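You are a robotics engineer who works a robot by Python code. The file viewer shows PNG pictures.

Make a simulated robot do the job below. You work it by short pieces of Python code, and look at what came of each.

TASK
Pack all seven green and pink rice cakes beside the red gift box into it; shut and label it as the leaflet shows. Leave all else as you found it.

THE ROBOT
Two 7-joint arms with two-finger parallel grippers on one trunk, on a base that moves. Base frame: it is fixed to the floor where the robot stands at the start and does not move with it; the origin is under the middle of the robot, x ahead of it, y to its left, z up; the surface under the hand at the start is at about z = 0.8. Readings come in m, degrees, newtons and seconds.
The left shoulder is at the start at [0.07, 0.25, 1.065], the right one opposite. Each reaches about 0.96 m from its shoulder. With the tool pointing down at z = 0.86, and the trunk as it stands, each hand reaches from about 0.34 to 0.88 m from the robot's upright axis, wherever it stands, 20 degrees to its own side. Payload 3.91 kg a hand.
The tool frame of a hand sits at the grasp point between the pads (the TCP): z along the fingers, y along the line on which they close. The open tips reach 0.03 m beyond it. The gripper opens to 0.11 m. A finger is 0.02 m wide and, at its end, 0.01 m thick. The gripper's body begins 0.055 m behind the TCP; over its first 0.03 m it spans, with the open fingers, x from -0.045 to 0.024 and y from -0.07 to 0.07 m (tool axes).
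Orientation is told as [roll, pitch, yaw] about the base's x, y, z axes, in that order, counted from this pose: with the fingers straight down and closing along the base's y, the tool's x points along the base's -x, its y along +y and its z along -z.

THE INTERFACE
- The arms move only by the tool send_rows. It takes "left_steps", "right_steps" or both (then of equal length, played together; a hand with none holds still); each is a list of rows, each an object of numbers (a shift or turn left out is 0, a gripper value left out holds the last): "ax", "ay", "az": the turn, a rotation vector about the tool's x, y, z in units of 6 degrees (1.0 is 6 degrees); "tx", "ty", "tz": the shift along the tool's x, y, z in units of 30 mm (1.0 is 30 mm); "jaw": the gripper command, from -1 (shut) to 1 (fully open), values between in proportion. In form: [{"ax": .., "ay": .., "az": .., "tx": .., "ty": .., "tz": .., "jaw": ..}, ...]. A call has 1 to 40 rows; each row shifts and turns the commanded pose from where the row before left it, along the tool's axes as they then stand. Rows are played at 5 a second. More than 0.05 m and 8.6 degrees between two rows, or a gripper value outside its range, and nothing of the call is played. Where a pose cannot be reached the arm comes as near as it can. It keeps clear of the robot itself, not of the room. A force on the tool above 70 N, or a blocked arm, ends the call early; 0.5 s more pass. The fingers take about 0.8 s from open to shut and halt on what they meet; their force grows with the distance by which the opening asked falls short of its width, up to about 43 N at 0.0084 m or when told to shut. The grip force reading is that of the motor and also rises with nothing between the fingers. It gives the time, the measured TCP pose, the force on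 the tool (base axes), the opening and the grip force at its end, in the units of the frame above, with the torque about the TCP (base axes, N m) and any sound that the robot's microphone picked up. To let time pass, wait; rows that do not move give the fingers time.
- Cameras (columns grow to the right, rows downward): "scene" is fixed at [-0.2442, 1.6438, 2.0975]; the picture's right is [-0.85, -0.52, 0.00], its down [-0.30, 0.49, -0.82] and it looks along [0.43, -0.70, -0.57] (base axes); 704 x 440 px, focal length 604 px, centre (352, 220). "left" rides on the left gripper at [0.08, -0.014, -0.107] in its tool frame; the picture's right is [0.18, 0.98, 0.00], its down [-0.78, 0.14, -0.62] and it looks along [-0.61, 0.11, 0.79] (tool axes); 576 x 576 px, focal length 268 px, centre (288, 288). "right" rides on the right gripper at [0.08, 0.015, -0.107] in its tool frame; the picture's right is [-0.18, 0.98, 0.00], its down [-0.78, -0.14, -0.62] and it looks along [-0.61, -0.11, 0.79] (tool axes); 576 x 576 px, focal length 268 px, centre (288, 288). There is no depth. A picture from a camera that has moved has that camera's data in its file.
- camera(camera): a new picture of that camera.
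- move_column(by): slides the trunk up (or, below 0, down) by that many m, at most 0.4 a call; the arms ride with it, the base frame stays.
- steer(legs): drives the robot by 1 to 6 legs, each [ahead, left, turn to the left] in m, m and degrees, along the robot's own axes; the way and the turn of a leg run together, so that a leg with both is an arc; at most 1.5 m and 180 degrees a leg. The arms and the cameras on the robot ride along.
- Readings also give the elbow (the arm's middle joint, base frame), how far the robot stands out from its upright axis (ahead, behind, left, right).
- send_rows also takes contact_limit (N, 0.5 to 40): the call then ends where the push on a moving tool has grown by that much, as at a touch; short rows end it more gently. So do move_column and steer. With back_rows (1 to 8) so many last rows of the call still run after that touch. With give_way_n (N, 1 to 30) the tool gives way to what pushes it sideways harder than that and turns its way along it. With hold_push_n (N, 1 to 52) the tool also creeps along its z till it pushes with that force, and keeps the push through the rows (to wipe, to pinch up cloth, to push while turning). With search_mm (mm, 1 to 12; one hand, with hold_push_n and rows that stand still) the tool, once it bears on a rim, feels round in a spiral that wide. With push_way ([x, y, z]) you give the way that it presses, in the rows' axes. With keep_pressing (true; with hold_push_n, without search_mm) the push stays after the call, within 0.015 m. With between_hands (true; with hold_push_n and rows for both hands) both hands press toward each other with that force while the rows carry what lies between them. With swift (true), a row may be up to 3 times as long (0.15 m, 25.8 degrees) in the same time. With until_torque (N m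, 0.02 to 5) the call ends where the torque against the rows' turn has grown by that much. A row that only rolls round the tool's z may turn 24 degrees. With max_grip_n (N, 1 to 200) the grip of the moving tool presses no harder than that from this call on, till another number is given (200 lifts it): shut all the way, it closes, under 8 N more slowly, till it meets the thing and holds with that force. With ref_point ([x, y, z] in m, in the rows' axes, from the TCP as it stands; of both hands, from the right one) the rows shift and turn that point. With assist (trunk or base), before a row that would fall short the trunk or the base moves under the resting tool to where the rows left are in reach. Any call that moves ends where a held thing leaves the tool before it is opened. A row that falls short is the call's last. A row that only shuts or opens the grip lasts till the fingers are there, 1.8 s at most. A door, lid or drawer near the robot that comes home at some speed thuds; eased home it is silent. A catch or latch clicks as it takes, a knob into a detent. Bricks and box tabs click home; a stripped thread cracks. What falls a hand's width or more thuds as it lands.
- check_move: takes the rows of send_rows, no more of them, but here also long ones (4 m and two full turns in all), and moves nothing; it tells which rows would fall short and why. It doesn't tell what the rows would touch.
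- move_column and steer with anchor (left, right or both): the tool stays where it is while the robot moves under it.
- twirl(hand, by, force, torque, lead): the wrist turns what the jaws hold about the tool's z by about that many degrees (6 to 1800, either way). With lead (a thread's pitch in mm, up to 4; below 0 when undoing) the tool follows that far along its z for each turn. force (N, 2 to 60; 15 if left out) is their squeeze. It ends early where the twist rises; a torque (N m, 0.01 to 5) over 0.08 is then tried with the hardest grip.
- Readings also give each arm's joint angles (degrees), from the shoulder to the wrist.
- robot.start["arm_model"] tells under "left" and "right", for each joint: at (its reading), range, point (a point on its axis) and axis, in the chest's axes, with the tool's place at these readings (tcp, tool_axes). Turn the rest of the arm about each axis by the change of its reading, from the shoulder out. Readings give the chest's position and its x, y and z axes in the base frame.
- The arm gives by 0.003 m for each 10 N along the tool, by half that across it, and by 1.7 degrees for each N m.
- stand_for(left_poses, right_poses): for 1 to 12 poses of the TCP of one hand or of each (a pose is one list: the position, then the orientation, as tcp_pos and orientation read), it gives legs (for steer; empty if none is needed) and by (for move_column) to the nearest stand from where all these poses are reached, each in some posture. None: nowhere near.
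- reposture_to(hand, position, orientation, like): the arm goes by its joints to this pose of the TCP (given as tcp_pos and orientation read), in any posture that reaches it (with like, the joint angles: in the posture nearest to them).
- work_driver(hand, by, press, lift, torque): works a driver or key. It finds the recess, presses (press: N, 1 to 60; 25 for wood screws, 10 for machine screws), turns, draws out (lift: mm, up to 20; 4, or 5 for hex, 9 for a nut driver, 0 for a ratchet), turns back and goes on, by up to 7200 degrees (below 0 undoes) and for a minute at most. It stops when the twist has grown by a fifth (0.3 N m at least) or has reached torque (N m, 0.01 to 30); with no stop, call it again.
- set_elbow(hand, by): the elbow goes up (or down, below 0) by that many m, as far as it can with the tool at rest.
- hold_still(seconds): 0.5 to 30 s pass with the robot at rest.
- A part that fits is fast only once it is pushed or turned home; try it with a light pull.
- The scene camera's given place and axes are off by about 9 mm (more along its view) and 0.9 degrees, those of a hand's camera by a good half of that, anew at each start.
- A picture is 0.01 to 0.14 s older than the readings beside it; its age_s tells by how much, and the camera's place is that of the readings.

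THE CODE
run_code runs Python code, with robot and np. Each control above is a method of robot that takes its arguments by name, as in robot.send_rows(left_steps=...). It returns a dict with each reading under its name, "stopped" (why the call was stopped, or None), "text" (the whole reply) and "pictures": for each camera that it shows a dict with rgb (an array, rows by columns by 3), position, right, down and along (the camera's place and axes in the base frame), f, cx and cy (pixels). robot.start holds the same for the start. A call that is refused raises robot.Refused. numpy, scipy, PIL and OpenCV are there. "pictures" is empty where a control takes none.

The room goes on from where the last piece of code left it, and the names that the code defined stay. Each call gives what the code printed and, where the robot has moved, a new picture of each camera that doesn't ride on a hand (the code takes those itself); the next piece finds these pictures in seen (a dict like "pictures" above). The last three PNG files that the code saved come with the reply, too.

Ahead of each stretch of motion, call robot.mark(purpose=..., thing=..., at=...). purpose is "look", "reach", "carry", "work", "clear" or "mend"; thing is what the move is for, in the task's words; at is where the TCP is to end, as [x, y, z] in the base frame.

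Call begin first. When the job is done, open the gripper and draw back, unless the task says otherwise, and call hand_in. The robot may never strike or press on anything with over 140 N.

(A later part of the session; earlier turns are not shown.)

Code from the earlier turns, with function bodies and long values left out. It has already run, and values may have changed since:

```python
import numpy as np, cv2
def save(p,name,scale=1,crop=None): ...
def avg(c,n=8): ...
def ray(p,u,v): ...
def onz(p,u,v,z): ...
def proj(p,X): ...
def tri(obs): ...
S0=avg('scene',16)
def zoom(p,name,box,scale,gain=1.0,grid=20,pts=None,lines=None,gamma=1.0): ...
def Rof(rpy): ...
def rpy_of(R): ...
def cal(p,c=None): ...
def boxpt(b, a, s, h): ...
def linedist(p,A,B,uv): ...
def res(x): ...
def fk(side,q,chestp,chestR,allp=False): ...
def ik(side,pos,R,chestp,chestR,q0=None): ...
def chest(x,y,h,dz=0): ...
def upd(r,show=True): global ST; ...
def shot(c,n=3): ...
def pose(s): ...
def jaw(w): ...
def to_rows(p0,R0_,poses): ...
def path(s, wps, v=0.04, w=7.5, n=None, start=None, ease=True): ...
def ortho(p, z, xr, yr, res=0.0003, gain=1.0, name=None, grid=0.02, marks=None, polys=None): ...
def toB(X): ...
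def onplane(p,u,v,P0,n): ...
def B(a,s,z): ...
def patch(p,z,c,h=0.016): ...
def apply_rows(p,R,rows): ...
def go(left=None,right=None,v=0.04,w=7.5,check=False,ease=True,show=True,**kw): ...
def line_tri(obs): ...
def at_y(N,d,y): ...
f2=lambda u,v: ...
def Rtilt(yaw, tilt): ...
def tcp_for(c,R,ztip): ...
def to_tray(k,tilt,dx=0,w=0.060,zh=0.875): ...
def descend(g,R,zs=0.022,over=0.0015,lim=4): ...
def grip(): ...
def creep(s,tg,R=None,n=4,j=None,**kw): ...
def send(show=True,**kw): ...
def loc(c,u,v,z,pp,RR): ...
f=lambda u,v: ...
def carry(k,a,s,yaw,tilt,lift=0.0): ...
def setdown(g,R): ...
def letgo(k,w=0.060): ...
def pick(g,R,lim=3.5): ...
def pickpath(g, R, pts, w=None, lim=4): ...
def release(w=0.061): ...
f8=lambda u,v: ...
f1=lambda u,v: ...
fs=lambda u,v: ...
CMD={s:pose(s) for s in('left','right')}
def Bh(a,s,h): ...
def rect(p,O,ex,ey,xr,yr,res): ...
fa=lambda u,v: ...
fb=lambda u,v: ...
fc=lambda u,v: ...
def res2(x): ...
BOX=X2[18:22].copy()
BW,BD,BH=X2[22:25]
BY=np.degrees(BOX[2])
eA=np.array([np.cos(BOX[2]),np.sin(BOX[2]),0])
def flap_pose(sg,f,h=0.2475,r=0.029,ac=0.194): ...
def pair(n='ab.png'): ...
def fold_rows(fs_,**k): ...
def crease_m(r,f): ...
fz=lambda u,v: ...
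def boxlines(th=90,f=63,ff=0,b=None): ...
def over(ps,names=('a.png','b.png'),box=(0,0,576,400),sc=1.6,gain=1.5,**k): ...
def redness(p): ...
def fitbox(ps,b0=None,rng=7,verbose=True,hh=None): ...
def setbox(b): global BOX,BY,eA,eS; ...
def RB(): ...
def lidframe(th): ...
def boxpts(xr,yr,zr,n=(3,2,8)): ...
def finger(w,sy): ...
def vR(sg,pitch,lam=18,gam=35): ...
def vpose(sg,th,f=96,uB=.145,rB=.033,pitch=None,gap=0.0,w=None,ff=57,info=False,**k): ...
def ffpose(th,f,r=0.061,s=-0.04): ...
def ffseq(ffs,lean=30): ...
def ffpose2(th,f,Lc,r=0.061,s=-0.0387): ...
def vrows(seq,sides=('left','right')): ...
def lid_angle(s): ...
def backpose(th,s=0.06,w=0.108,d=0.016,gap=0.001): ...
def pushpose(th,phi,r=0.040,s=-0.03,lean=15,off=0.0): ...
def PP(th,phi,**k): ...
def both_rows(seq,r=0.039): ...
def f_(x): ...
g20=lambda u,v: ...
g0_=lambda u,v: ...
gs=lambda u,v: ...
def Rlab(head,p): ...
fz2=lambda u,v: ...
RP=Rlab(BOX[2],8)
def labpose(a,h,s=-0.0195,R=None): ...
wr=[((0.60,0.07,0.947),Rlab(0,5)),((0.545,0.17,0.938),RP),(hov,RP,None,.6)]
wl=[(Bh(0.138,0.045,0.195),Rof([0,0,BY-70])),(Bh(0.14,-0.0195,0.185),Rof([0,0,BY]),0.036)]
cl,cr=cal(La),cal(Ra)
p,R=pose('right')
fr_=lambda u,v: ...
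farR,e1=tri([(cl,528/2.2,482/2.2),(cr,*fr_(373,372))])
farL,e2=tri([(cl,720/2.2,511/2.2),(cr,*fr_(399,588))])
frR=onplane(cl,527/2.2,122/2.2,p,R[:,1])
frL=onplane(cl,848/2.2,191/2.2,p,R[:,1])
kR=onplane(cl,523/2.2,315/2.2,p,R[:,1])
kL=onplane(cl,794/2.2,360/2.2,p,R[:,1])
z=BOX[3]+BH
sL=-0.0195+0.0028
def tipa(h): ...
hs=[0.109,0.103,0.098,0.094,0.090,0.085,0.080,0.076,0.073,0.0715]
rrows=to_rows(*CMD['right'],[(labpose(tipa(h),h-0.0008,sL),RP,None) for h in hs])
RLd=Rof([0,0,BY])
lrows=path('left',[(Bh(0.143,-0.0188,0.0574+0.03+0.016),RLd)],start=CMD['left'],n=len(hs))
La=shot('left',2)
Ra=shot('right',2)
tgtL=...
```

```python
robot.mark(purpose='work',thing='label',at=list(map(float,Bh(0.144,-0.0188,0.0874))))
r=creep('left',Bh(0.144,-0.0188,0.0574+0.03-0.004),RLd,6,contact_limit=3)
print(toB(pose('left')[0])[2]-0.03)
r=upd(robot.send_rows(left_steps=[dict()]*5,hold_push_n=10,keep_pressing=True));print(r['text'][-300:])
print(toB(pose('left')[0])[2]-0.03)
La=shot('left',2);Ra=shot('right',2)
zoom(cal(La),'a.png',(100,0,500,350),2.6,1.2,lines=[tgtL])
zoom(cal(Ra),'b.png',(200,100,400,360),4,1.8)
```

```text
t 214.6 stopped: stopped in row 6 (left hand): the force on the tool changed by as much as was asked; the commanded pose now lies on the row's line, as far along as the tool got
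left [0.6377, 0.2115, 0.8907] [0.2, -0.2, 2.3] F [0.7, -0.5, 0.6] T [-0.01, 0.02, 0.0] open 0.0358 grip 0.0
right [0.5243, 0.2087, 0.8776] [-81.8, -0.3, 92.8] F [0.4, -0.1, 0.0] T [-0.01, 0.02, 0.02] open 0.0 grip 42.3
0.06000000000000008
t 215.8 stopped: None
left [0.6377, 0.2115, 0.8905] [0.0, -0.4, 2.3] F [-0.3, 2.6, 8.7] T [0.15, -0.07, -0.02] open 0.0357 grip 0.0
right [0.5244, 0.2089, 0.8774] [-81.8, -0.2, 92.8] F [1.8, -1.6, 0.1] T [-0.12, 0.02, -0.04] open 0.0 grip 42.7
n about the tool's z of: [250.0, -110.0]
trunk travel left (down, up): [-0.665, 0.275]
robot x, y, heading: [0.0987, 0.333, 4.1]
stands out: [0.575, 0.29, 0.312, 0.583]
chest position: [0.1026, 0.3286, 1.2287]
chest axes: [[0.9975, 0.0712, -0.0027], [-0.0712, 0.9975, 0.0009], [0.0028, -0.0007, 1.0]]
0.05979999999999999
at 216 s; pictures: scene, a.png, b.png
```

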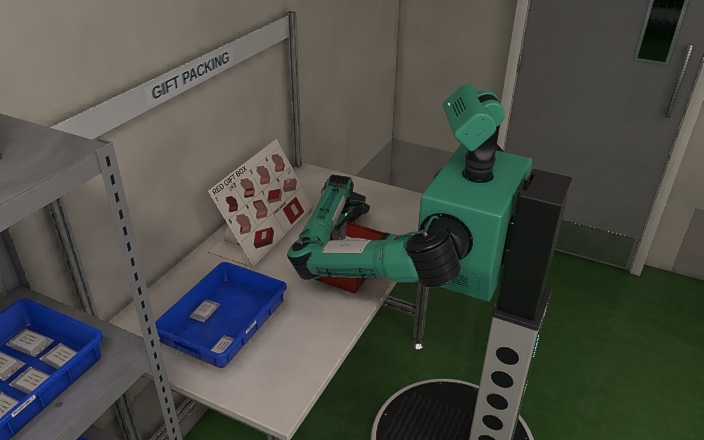

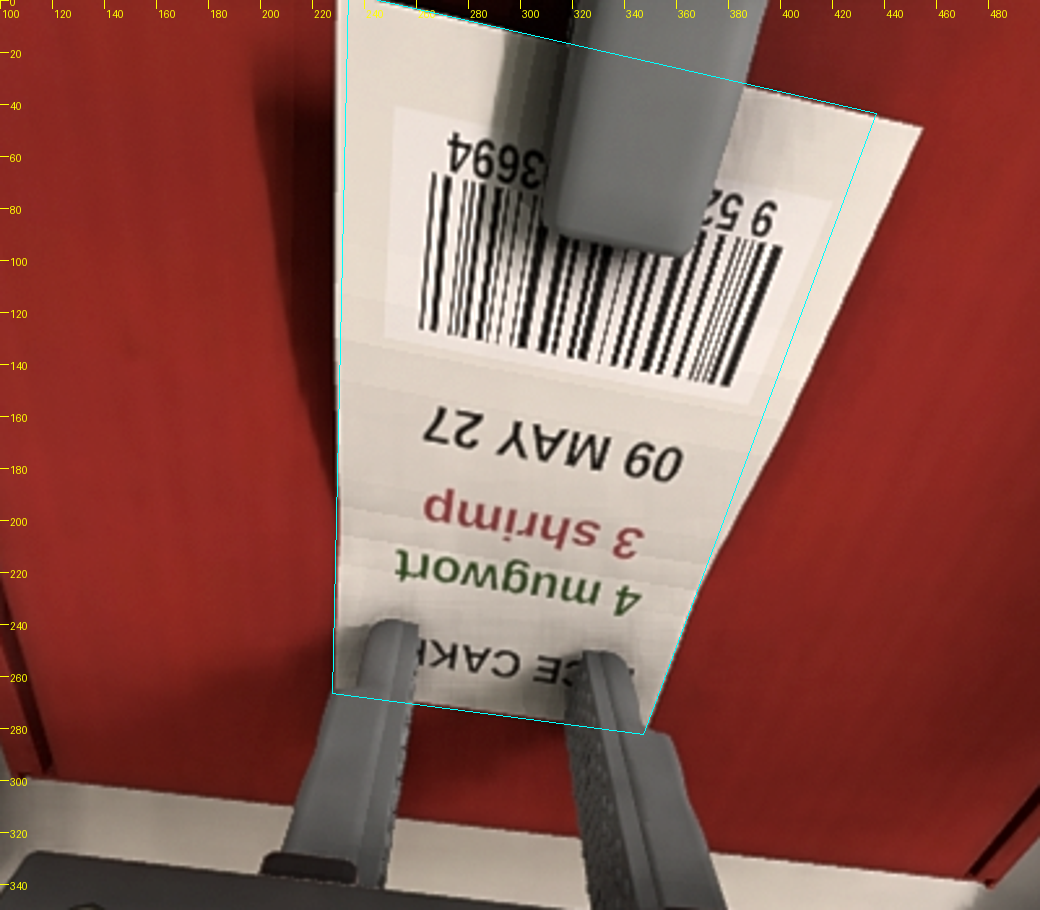

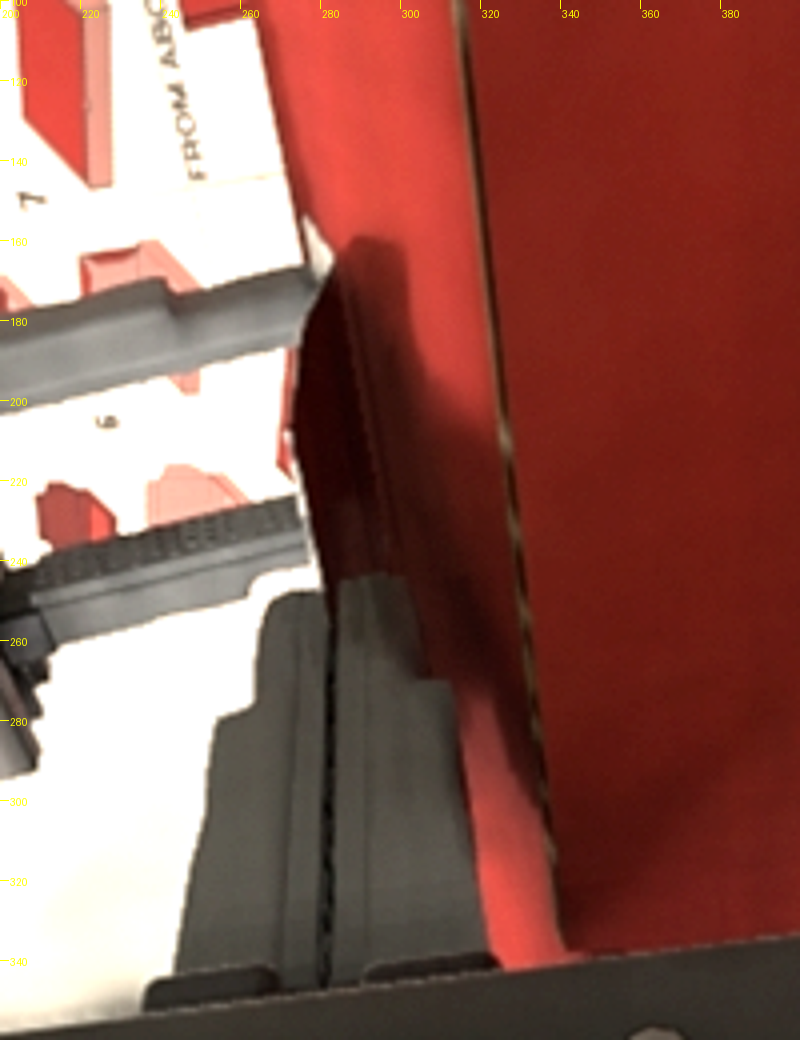

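```python
pr,Rr=CMD['right']
ps=[(pr+[0,0,.0015],Rr,jaw(0.006)),(pr+[0,0,.003],Rr,None),(pr+[0,0,.003],Rr,None),(pr+[0,0,.0032]-eA*.005,Rr,None),(pr+[0,0,.0035]-eA*.013,Rr,None),(pr+[0,0,.004]-eA*.022,Rr,None),(pr+[0,0,.005]-eA*.031,Rr,None),(pr+[0,0,.007]-eA*.037,Rr,None)]
rows=to_rows(pr,Rr,ps);print(robot.check_move(right_steps=rows)['text'])
robot.mark(purpose='clear',thing='label',at=list(map(float,ps[-1][0])))
r=send(right_steps=rows)
La=shot('left',2);Ra=shot('right',2)
zoom(cal(La),'a.png',(100,0,500,350),2.6,1.2,lines=[tgtL])
zoom(cal(Ra),'b.png',(200,100,400,360),4,1.8)
```

```text
every row is in reach
t 217.9 stopped: None
left [0.6377, 0.2114, 0.8905] [0.0, -0.4, 2.3] F [-0.6, 2.3, 9.2] T [0.11, -0.09, -0.03] open 0.0354 grip 0.1
right [0.4872, 0.2075, 0.8851] [-81.7, -0.3, 92.8] F [0.0, 0.1, 0.1] T [-0.02, 0.02, -0.06] open 0.0061 grip 0.1
at 218 s; pictures: scene, a.png, b.png
```

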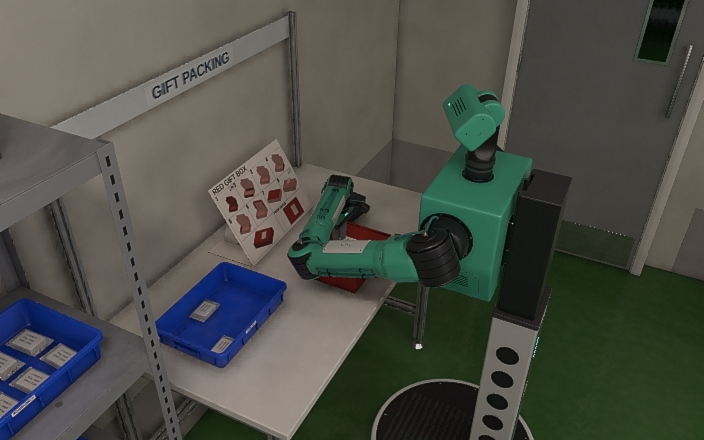

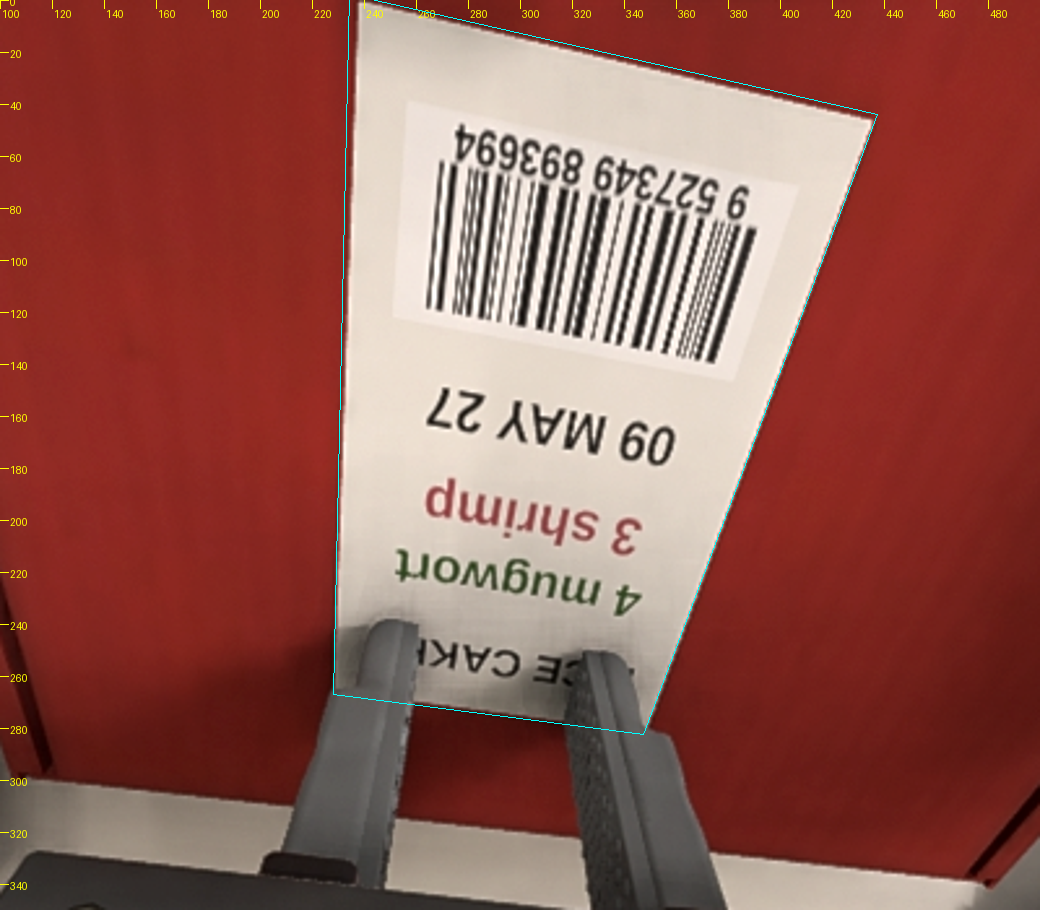

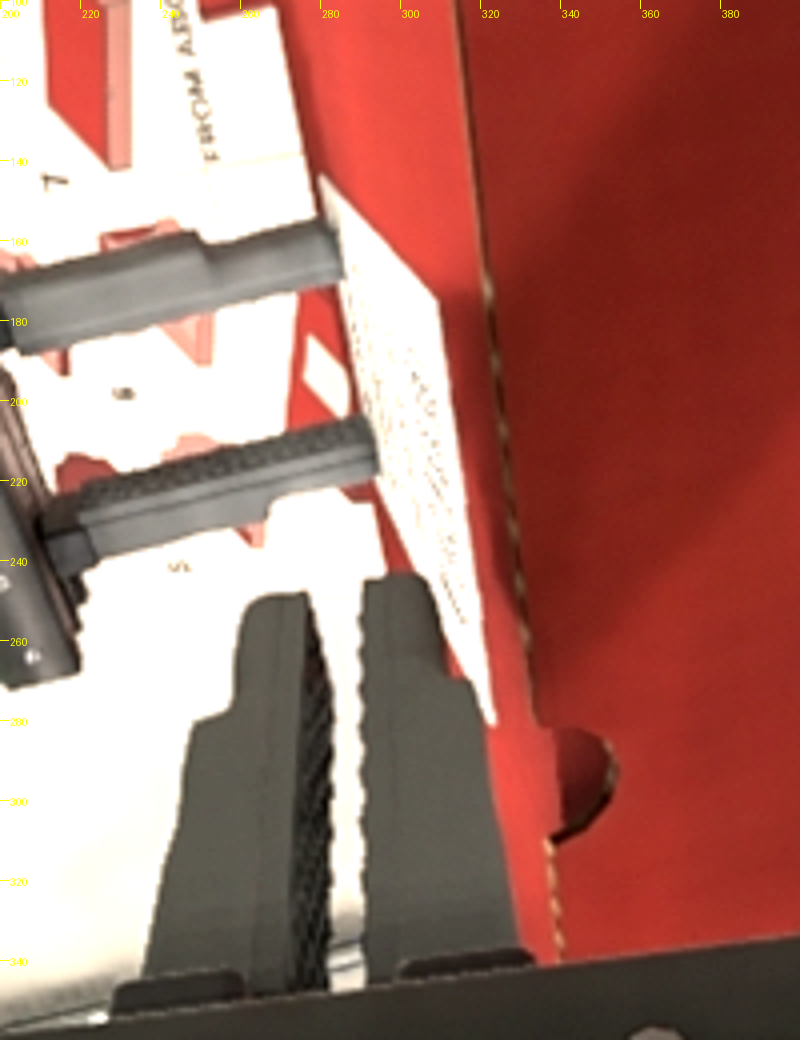

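```python
pr,Rr=CMD['right']
wr=[(pr+[0.003,-0.06,0.006],Rr),((0.53,0.04,0.90),Rr),((0.56,-0.04,0.915),Rlab(BOX[2],12),0.06)]
t=robot.check_move(right_steps=path('right',wr,start=CMD['right']))['text'];print(t)
if t.startswith('every'):
    robot.mark(purpose='clear',thing='label',at=[0.56,-0.04,0.915])
    go(right=wr)
    CMD['left']=(pose('left')[0]-[0,0,.003],RLd)
    for a in(0.121,0.099,0.077,0.054):
        tg=Bh(a,-0.0188,0.0905);robot.mark(purpose='work',thing='label',at=list(map(float,tg)))
        p,Rc=CMD['left'];m=pose('left')[0]
        top=tg[2]+0.007
        ps=[(np.r_[p[:2],top-.002],RLd,None),(np.r_[(p[:2]+tg[:2])/2,top+.002],RLd,None),(np.r_[tg[:2],top],RLd,None),(np.r_[tg[:2],top-.004],RLd,None),(tg,RLd,None)]
        r=send(False,left_steps=to_rows(p,Rc,ps))
        h0=toB(pose('left')[0])-[0,0,.03]
        r=upd(robot.send_rows(left_steps=[dict()]*4,hold_push_n=10),False)
        print(a,h0,toB(pose('left')[0])-[0,0,.03],r['left_ft_force'],r['stopped'])
        CMD['left']=(np.r_[tg[:2],pose('left')[0][2]-0.0003*max(0,r['left_ft_force'][2])],RLd)
```

```text
every row is in reach
t 220.0 stopped: None
left [0.6376, 0.2115, 0.8904] [-0.1, -0.4, 2.3] F [-1.0, -0.3, 10.8] T [0.11, -0.06, 0.05] open 0.0354 grip 0.1
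right [0.5602, -0.0401, 0.9148] [-77.8, -0.5, 93.1] F [0.0, 0.2, -0.4] T [0.0, 0.0, 0.02] open 0.0598 grip 0.1
0.121 [ 0.1203 -0.019   0.0596] [ 0.1202 -0.019   0.0594] [-0.8, 1.6, 9.0] None
0.099 [ 0.0986 -0.0185  0.0591] [ 0.0984 -0.0187  0.0589] [-1.1, 1.7, 11.6] None
0.077 [ 0.0765 -0.0192  0.0593] [ 0.076  -0.0188  0.0581] [-0.2, -1.0, 11.5] None
0.054 [ 0.0536 -0.0189  0.0585] [ 0.0543 -0.0196  0.0564] [2.8, -0.6, 10.0] None
at 230 s; pictures: scene
```

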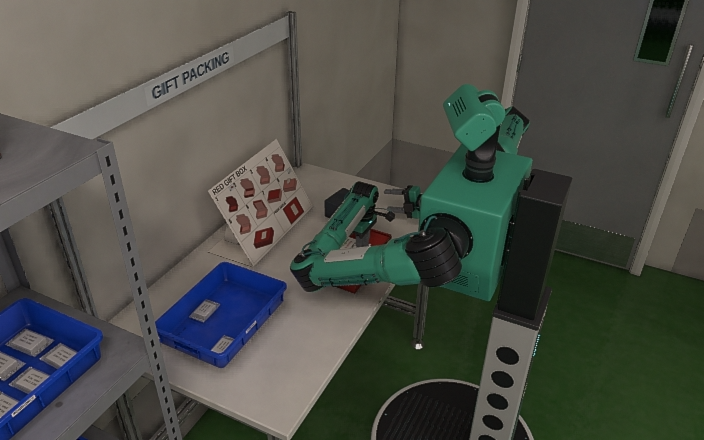

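```python
p,Rc=CMD['left'];fin=Bh(0.075,0.02,0.24)
wl=[(p+[0,0,.02],RLd,None,.4),(p+[0.003,.003,.06],RLd,None),(fin,RLd,0.11)]
go(left=wl,check=True)
robot.mark(purpose='clear',thing='label',at=list(map(float,fin)))
go(left=wl)
La=shot('left',4);Ra=shot('right',4);Sx=shot('scene',4)
save(La,'a.png',1.9);save(Ra,'b.png',1.7)
ortho(La,0.858,(0.46,0.72),(0.05,0.40),res=0.0003,gain=1.3,name='o.png');
```

```text
every row is in reach
t 231.4 stopped: None
left [0.5651, 0.2484, 1.0402] [-0.4, -0.3, 2.3] F [-0.5, 0.3, -0.5] T [-0.01, -0.04, 0.0] open 0.11 grip 0.0
right [0.5602, -0.0403, 0.9163] [-77.8, -0.4, 93.0] F [0.1, -0.2, 0.1] T [-0.01, -0.03, 0.01] open 0.0598 grip 0.0
at 231 s; pictures: scene, a.png, b.png, o.png
```

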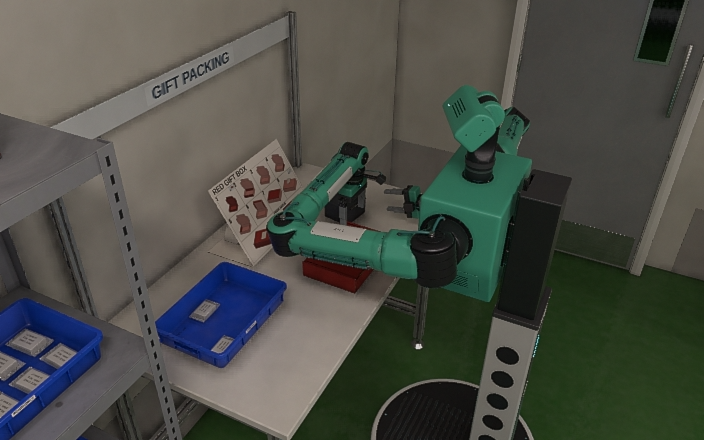

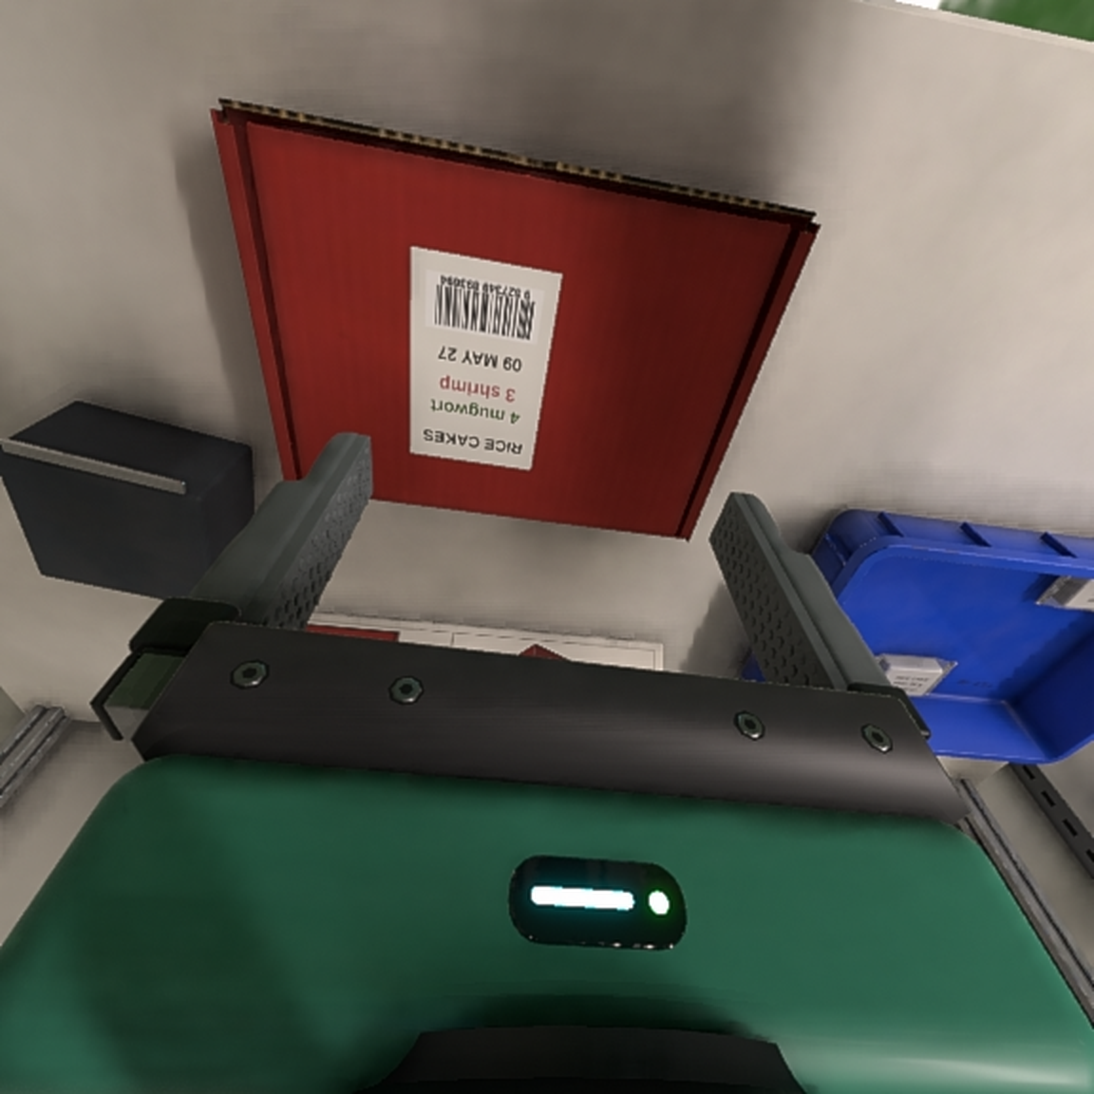

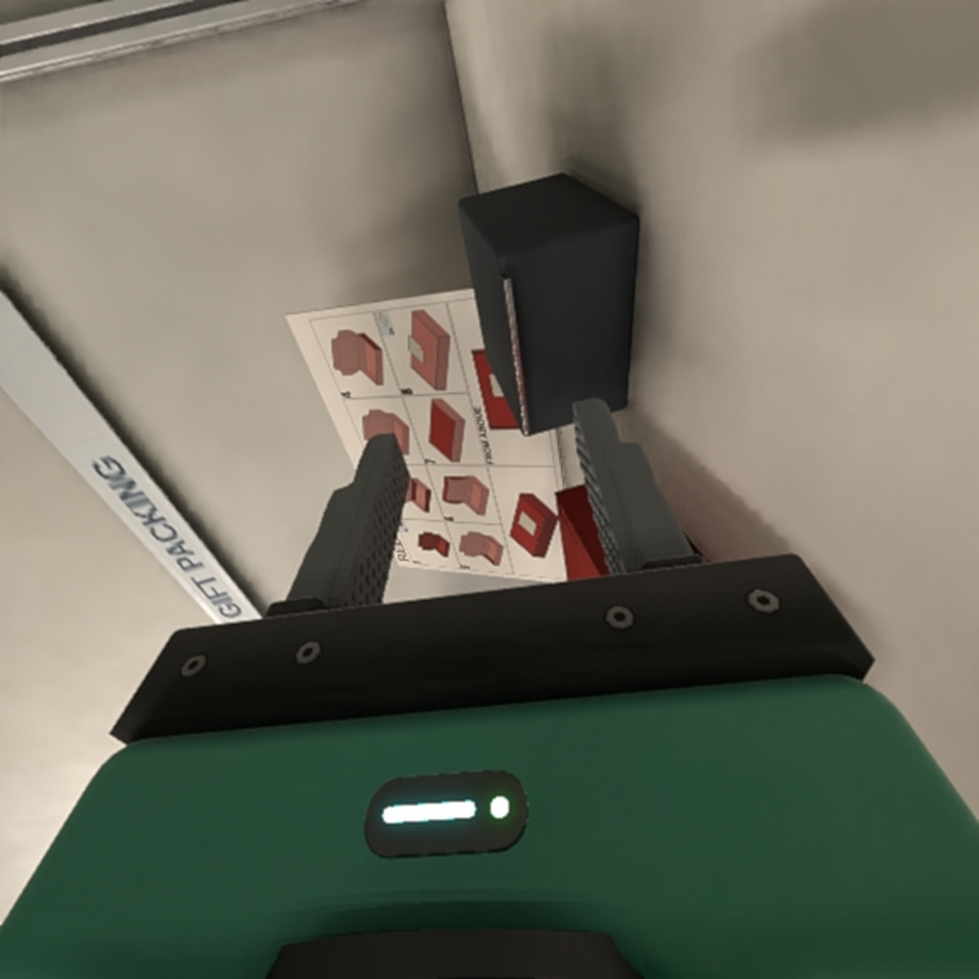

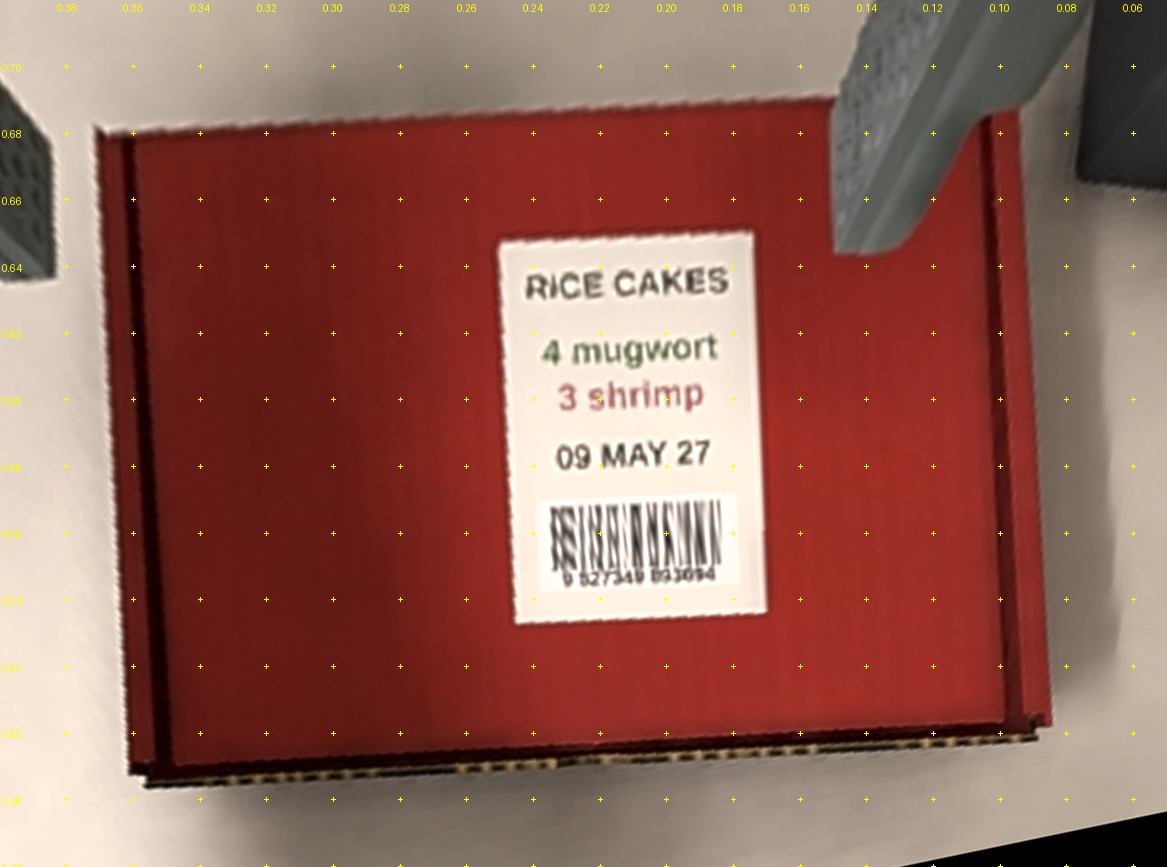

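```python
r=upd(robot.hold_still(seconds=4),False)
Lb=shot('left',4);Sy=shot('scene',8)
d=np.abs(cv2.GaussianBlur(Lb['rgb'].astype(float),(0,0),1.5)-cv2.GaussianBlur(La['rgb'].astype(float),(0,0),1.5))[:330];print('max change in hand view',d.max().round(1))
zoom(S0,'a.png',(145,130,400,375),3,1.5,0);zoom(Sy,'b.png',(145,130,400,375),3,1.5,0);pair()
```

```text
max change in hand view 29.8
at 235 s; pictures: scene, a.png, b.png, ab.png
```

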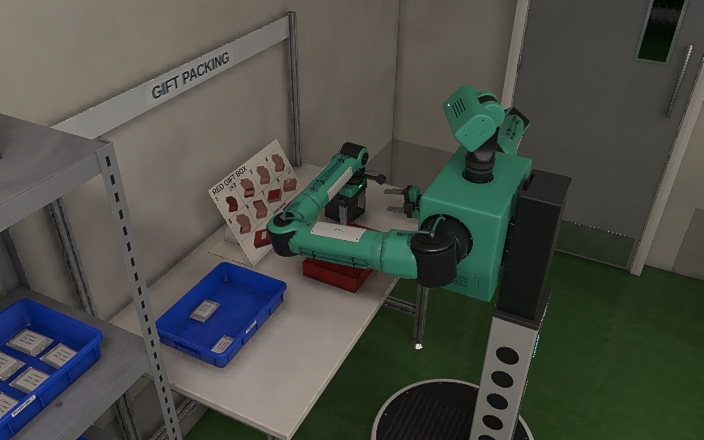

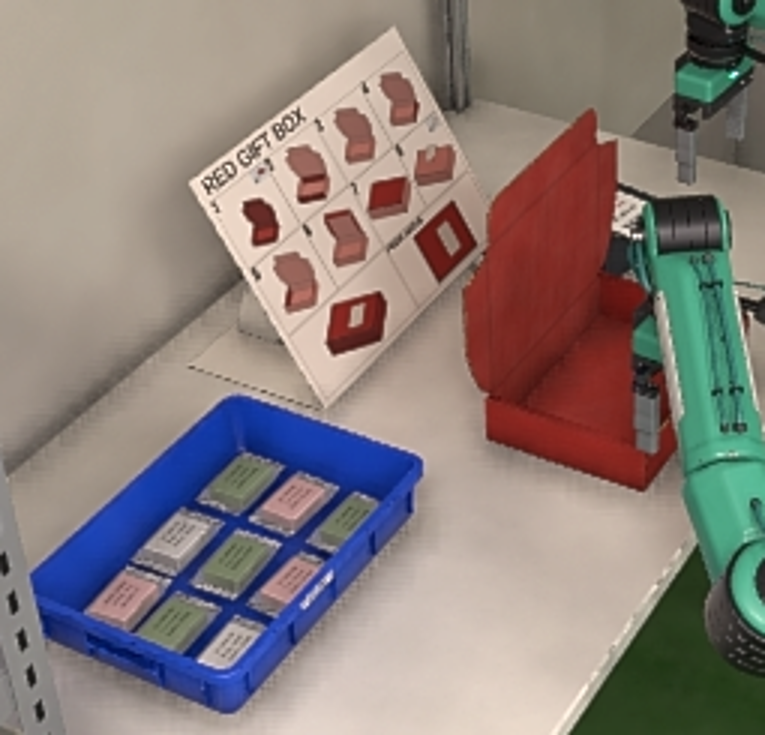

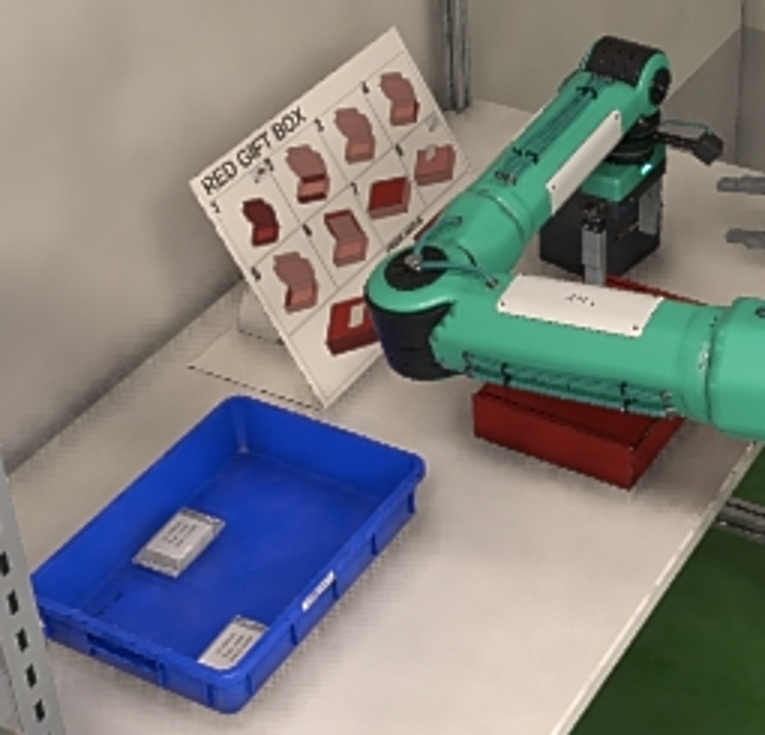

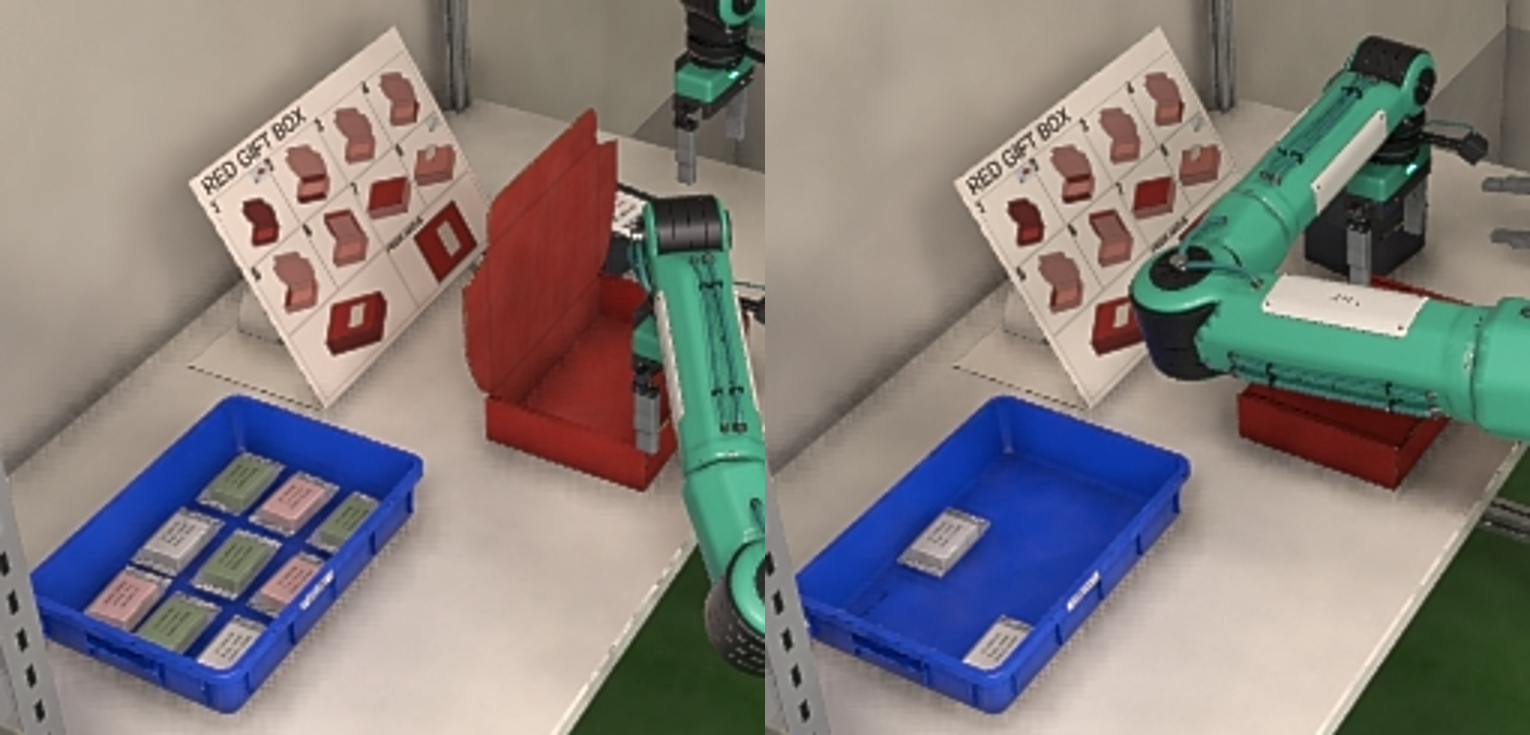

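```python
print(La['position'],Lb['position'])
A=ortho(La,0.858,(0.46,0.72),(0.05,0.40),res=0.0004,gain=1.4);Bq=ortho(Lb,0.858,(0.46,0.72),(0.05,0.40),res=0.0004,gain=1.4)
save(np.hstack([A,Bq]),'o.png');save(np.clip(d*6,0,255).astype(np.uint8),'d.png',2)
```

```text
[0.487  0.2292 1.1459] [0.487  0.2289 1.1454]
at 235 s; pictures: o.png, d.png
```

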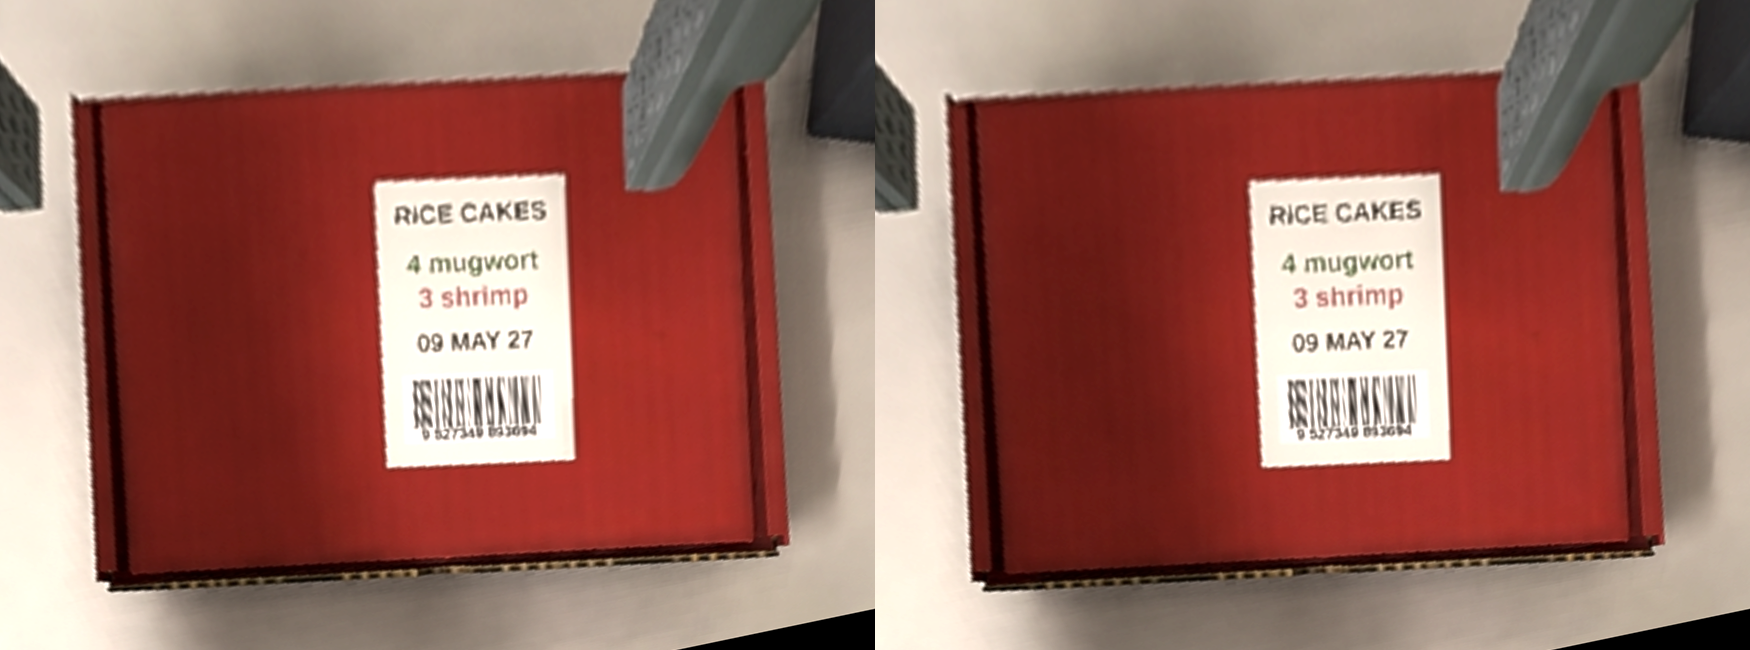

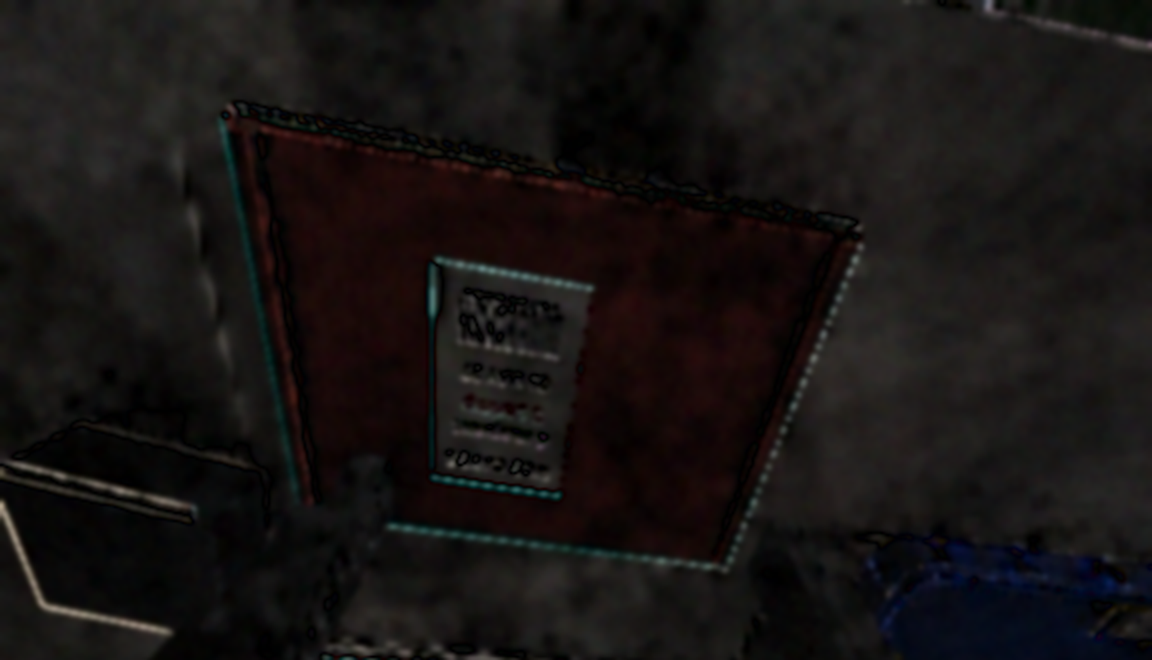

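Request:
hand_in()

```text
Handed in.
```

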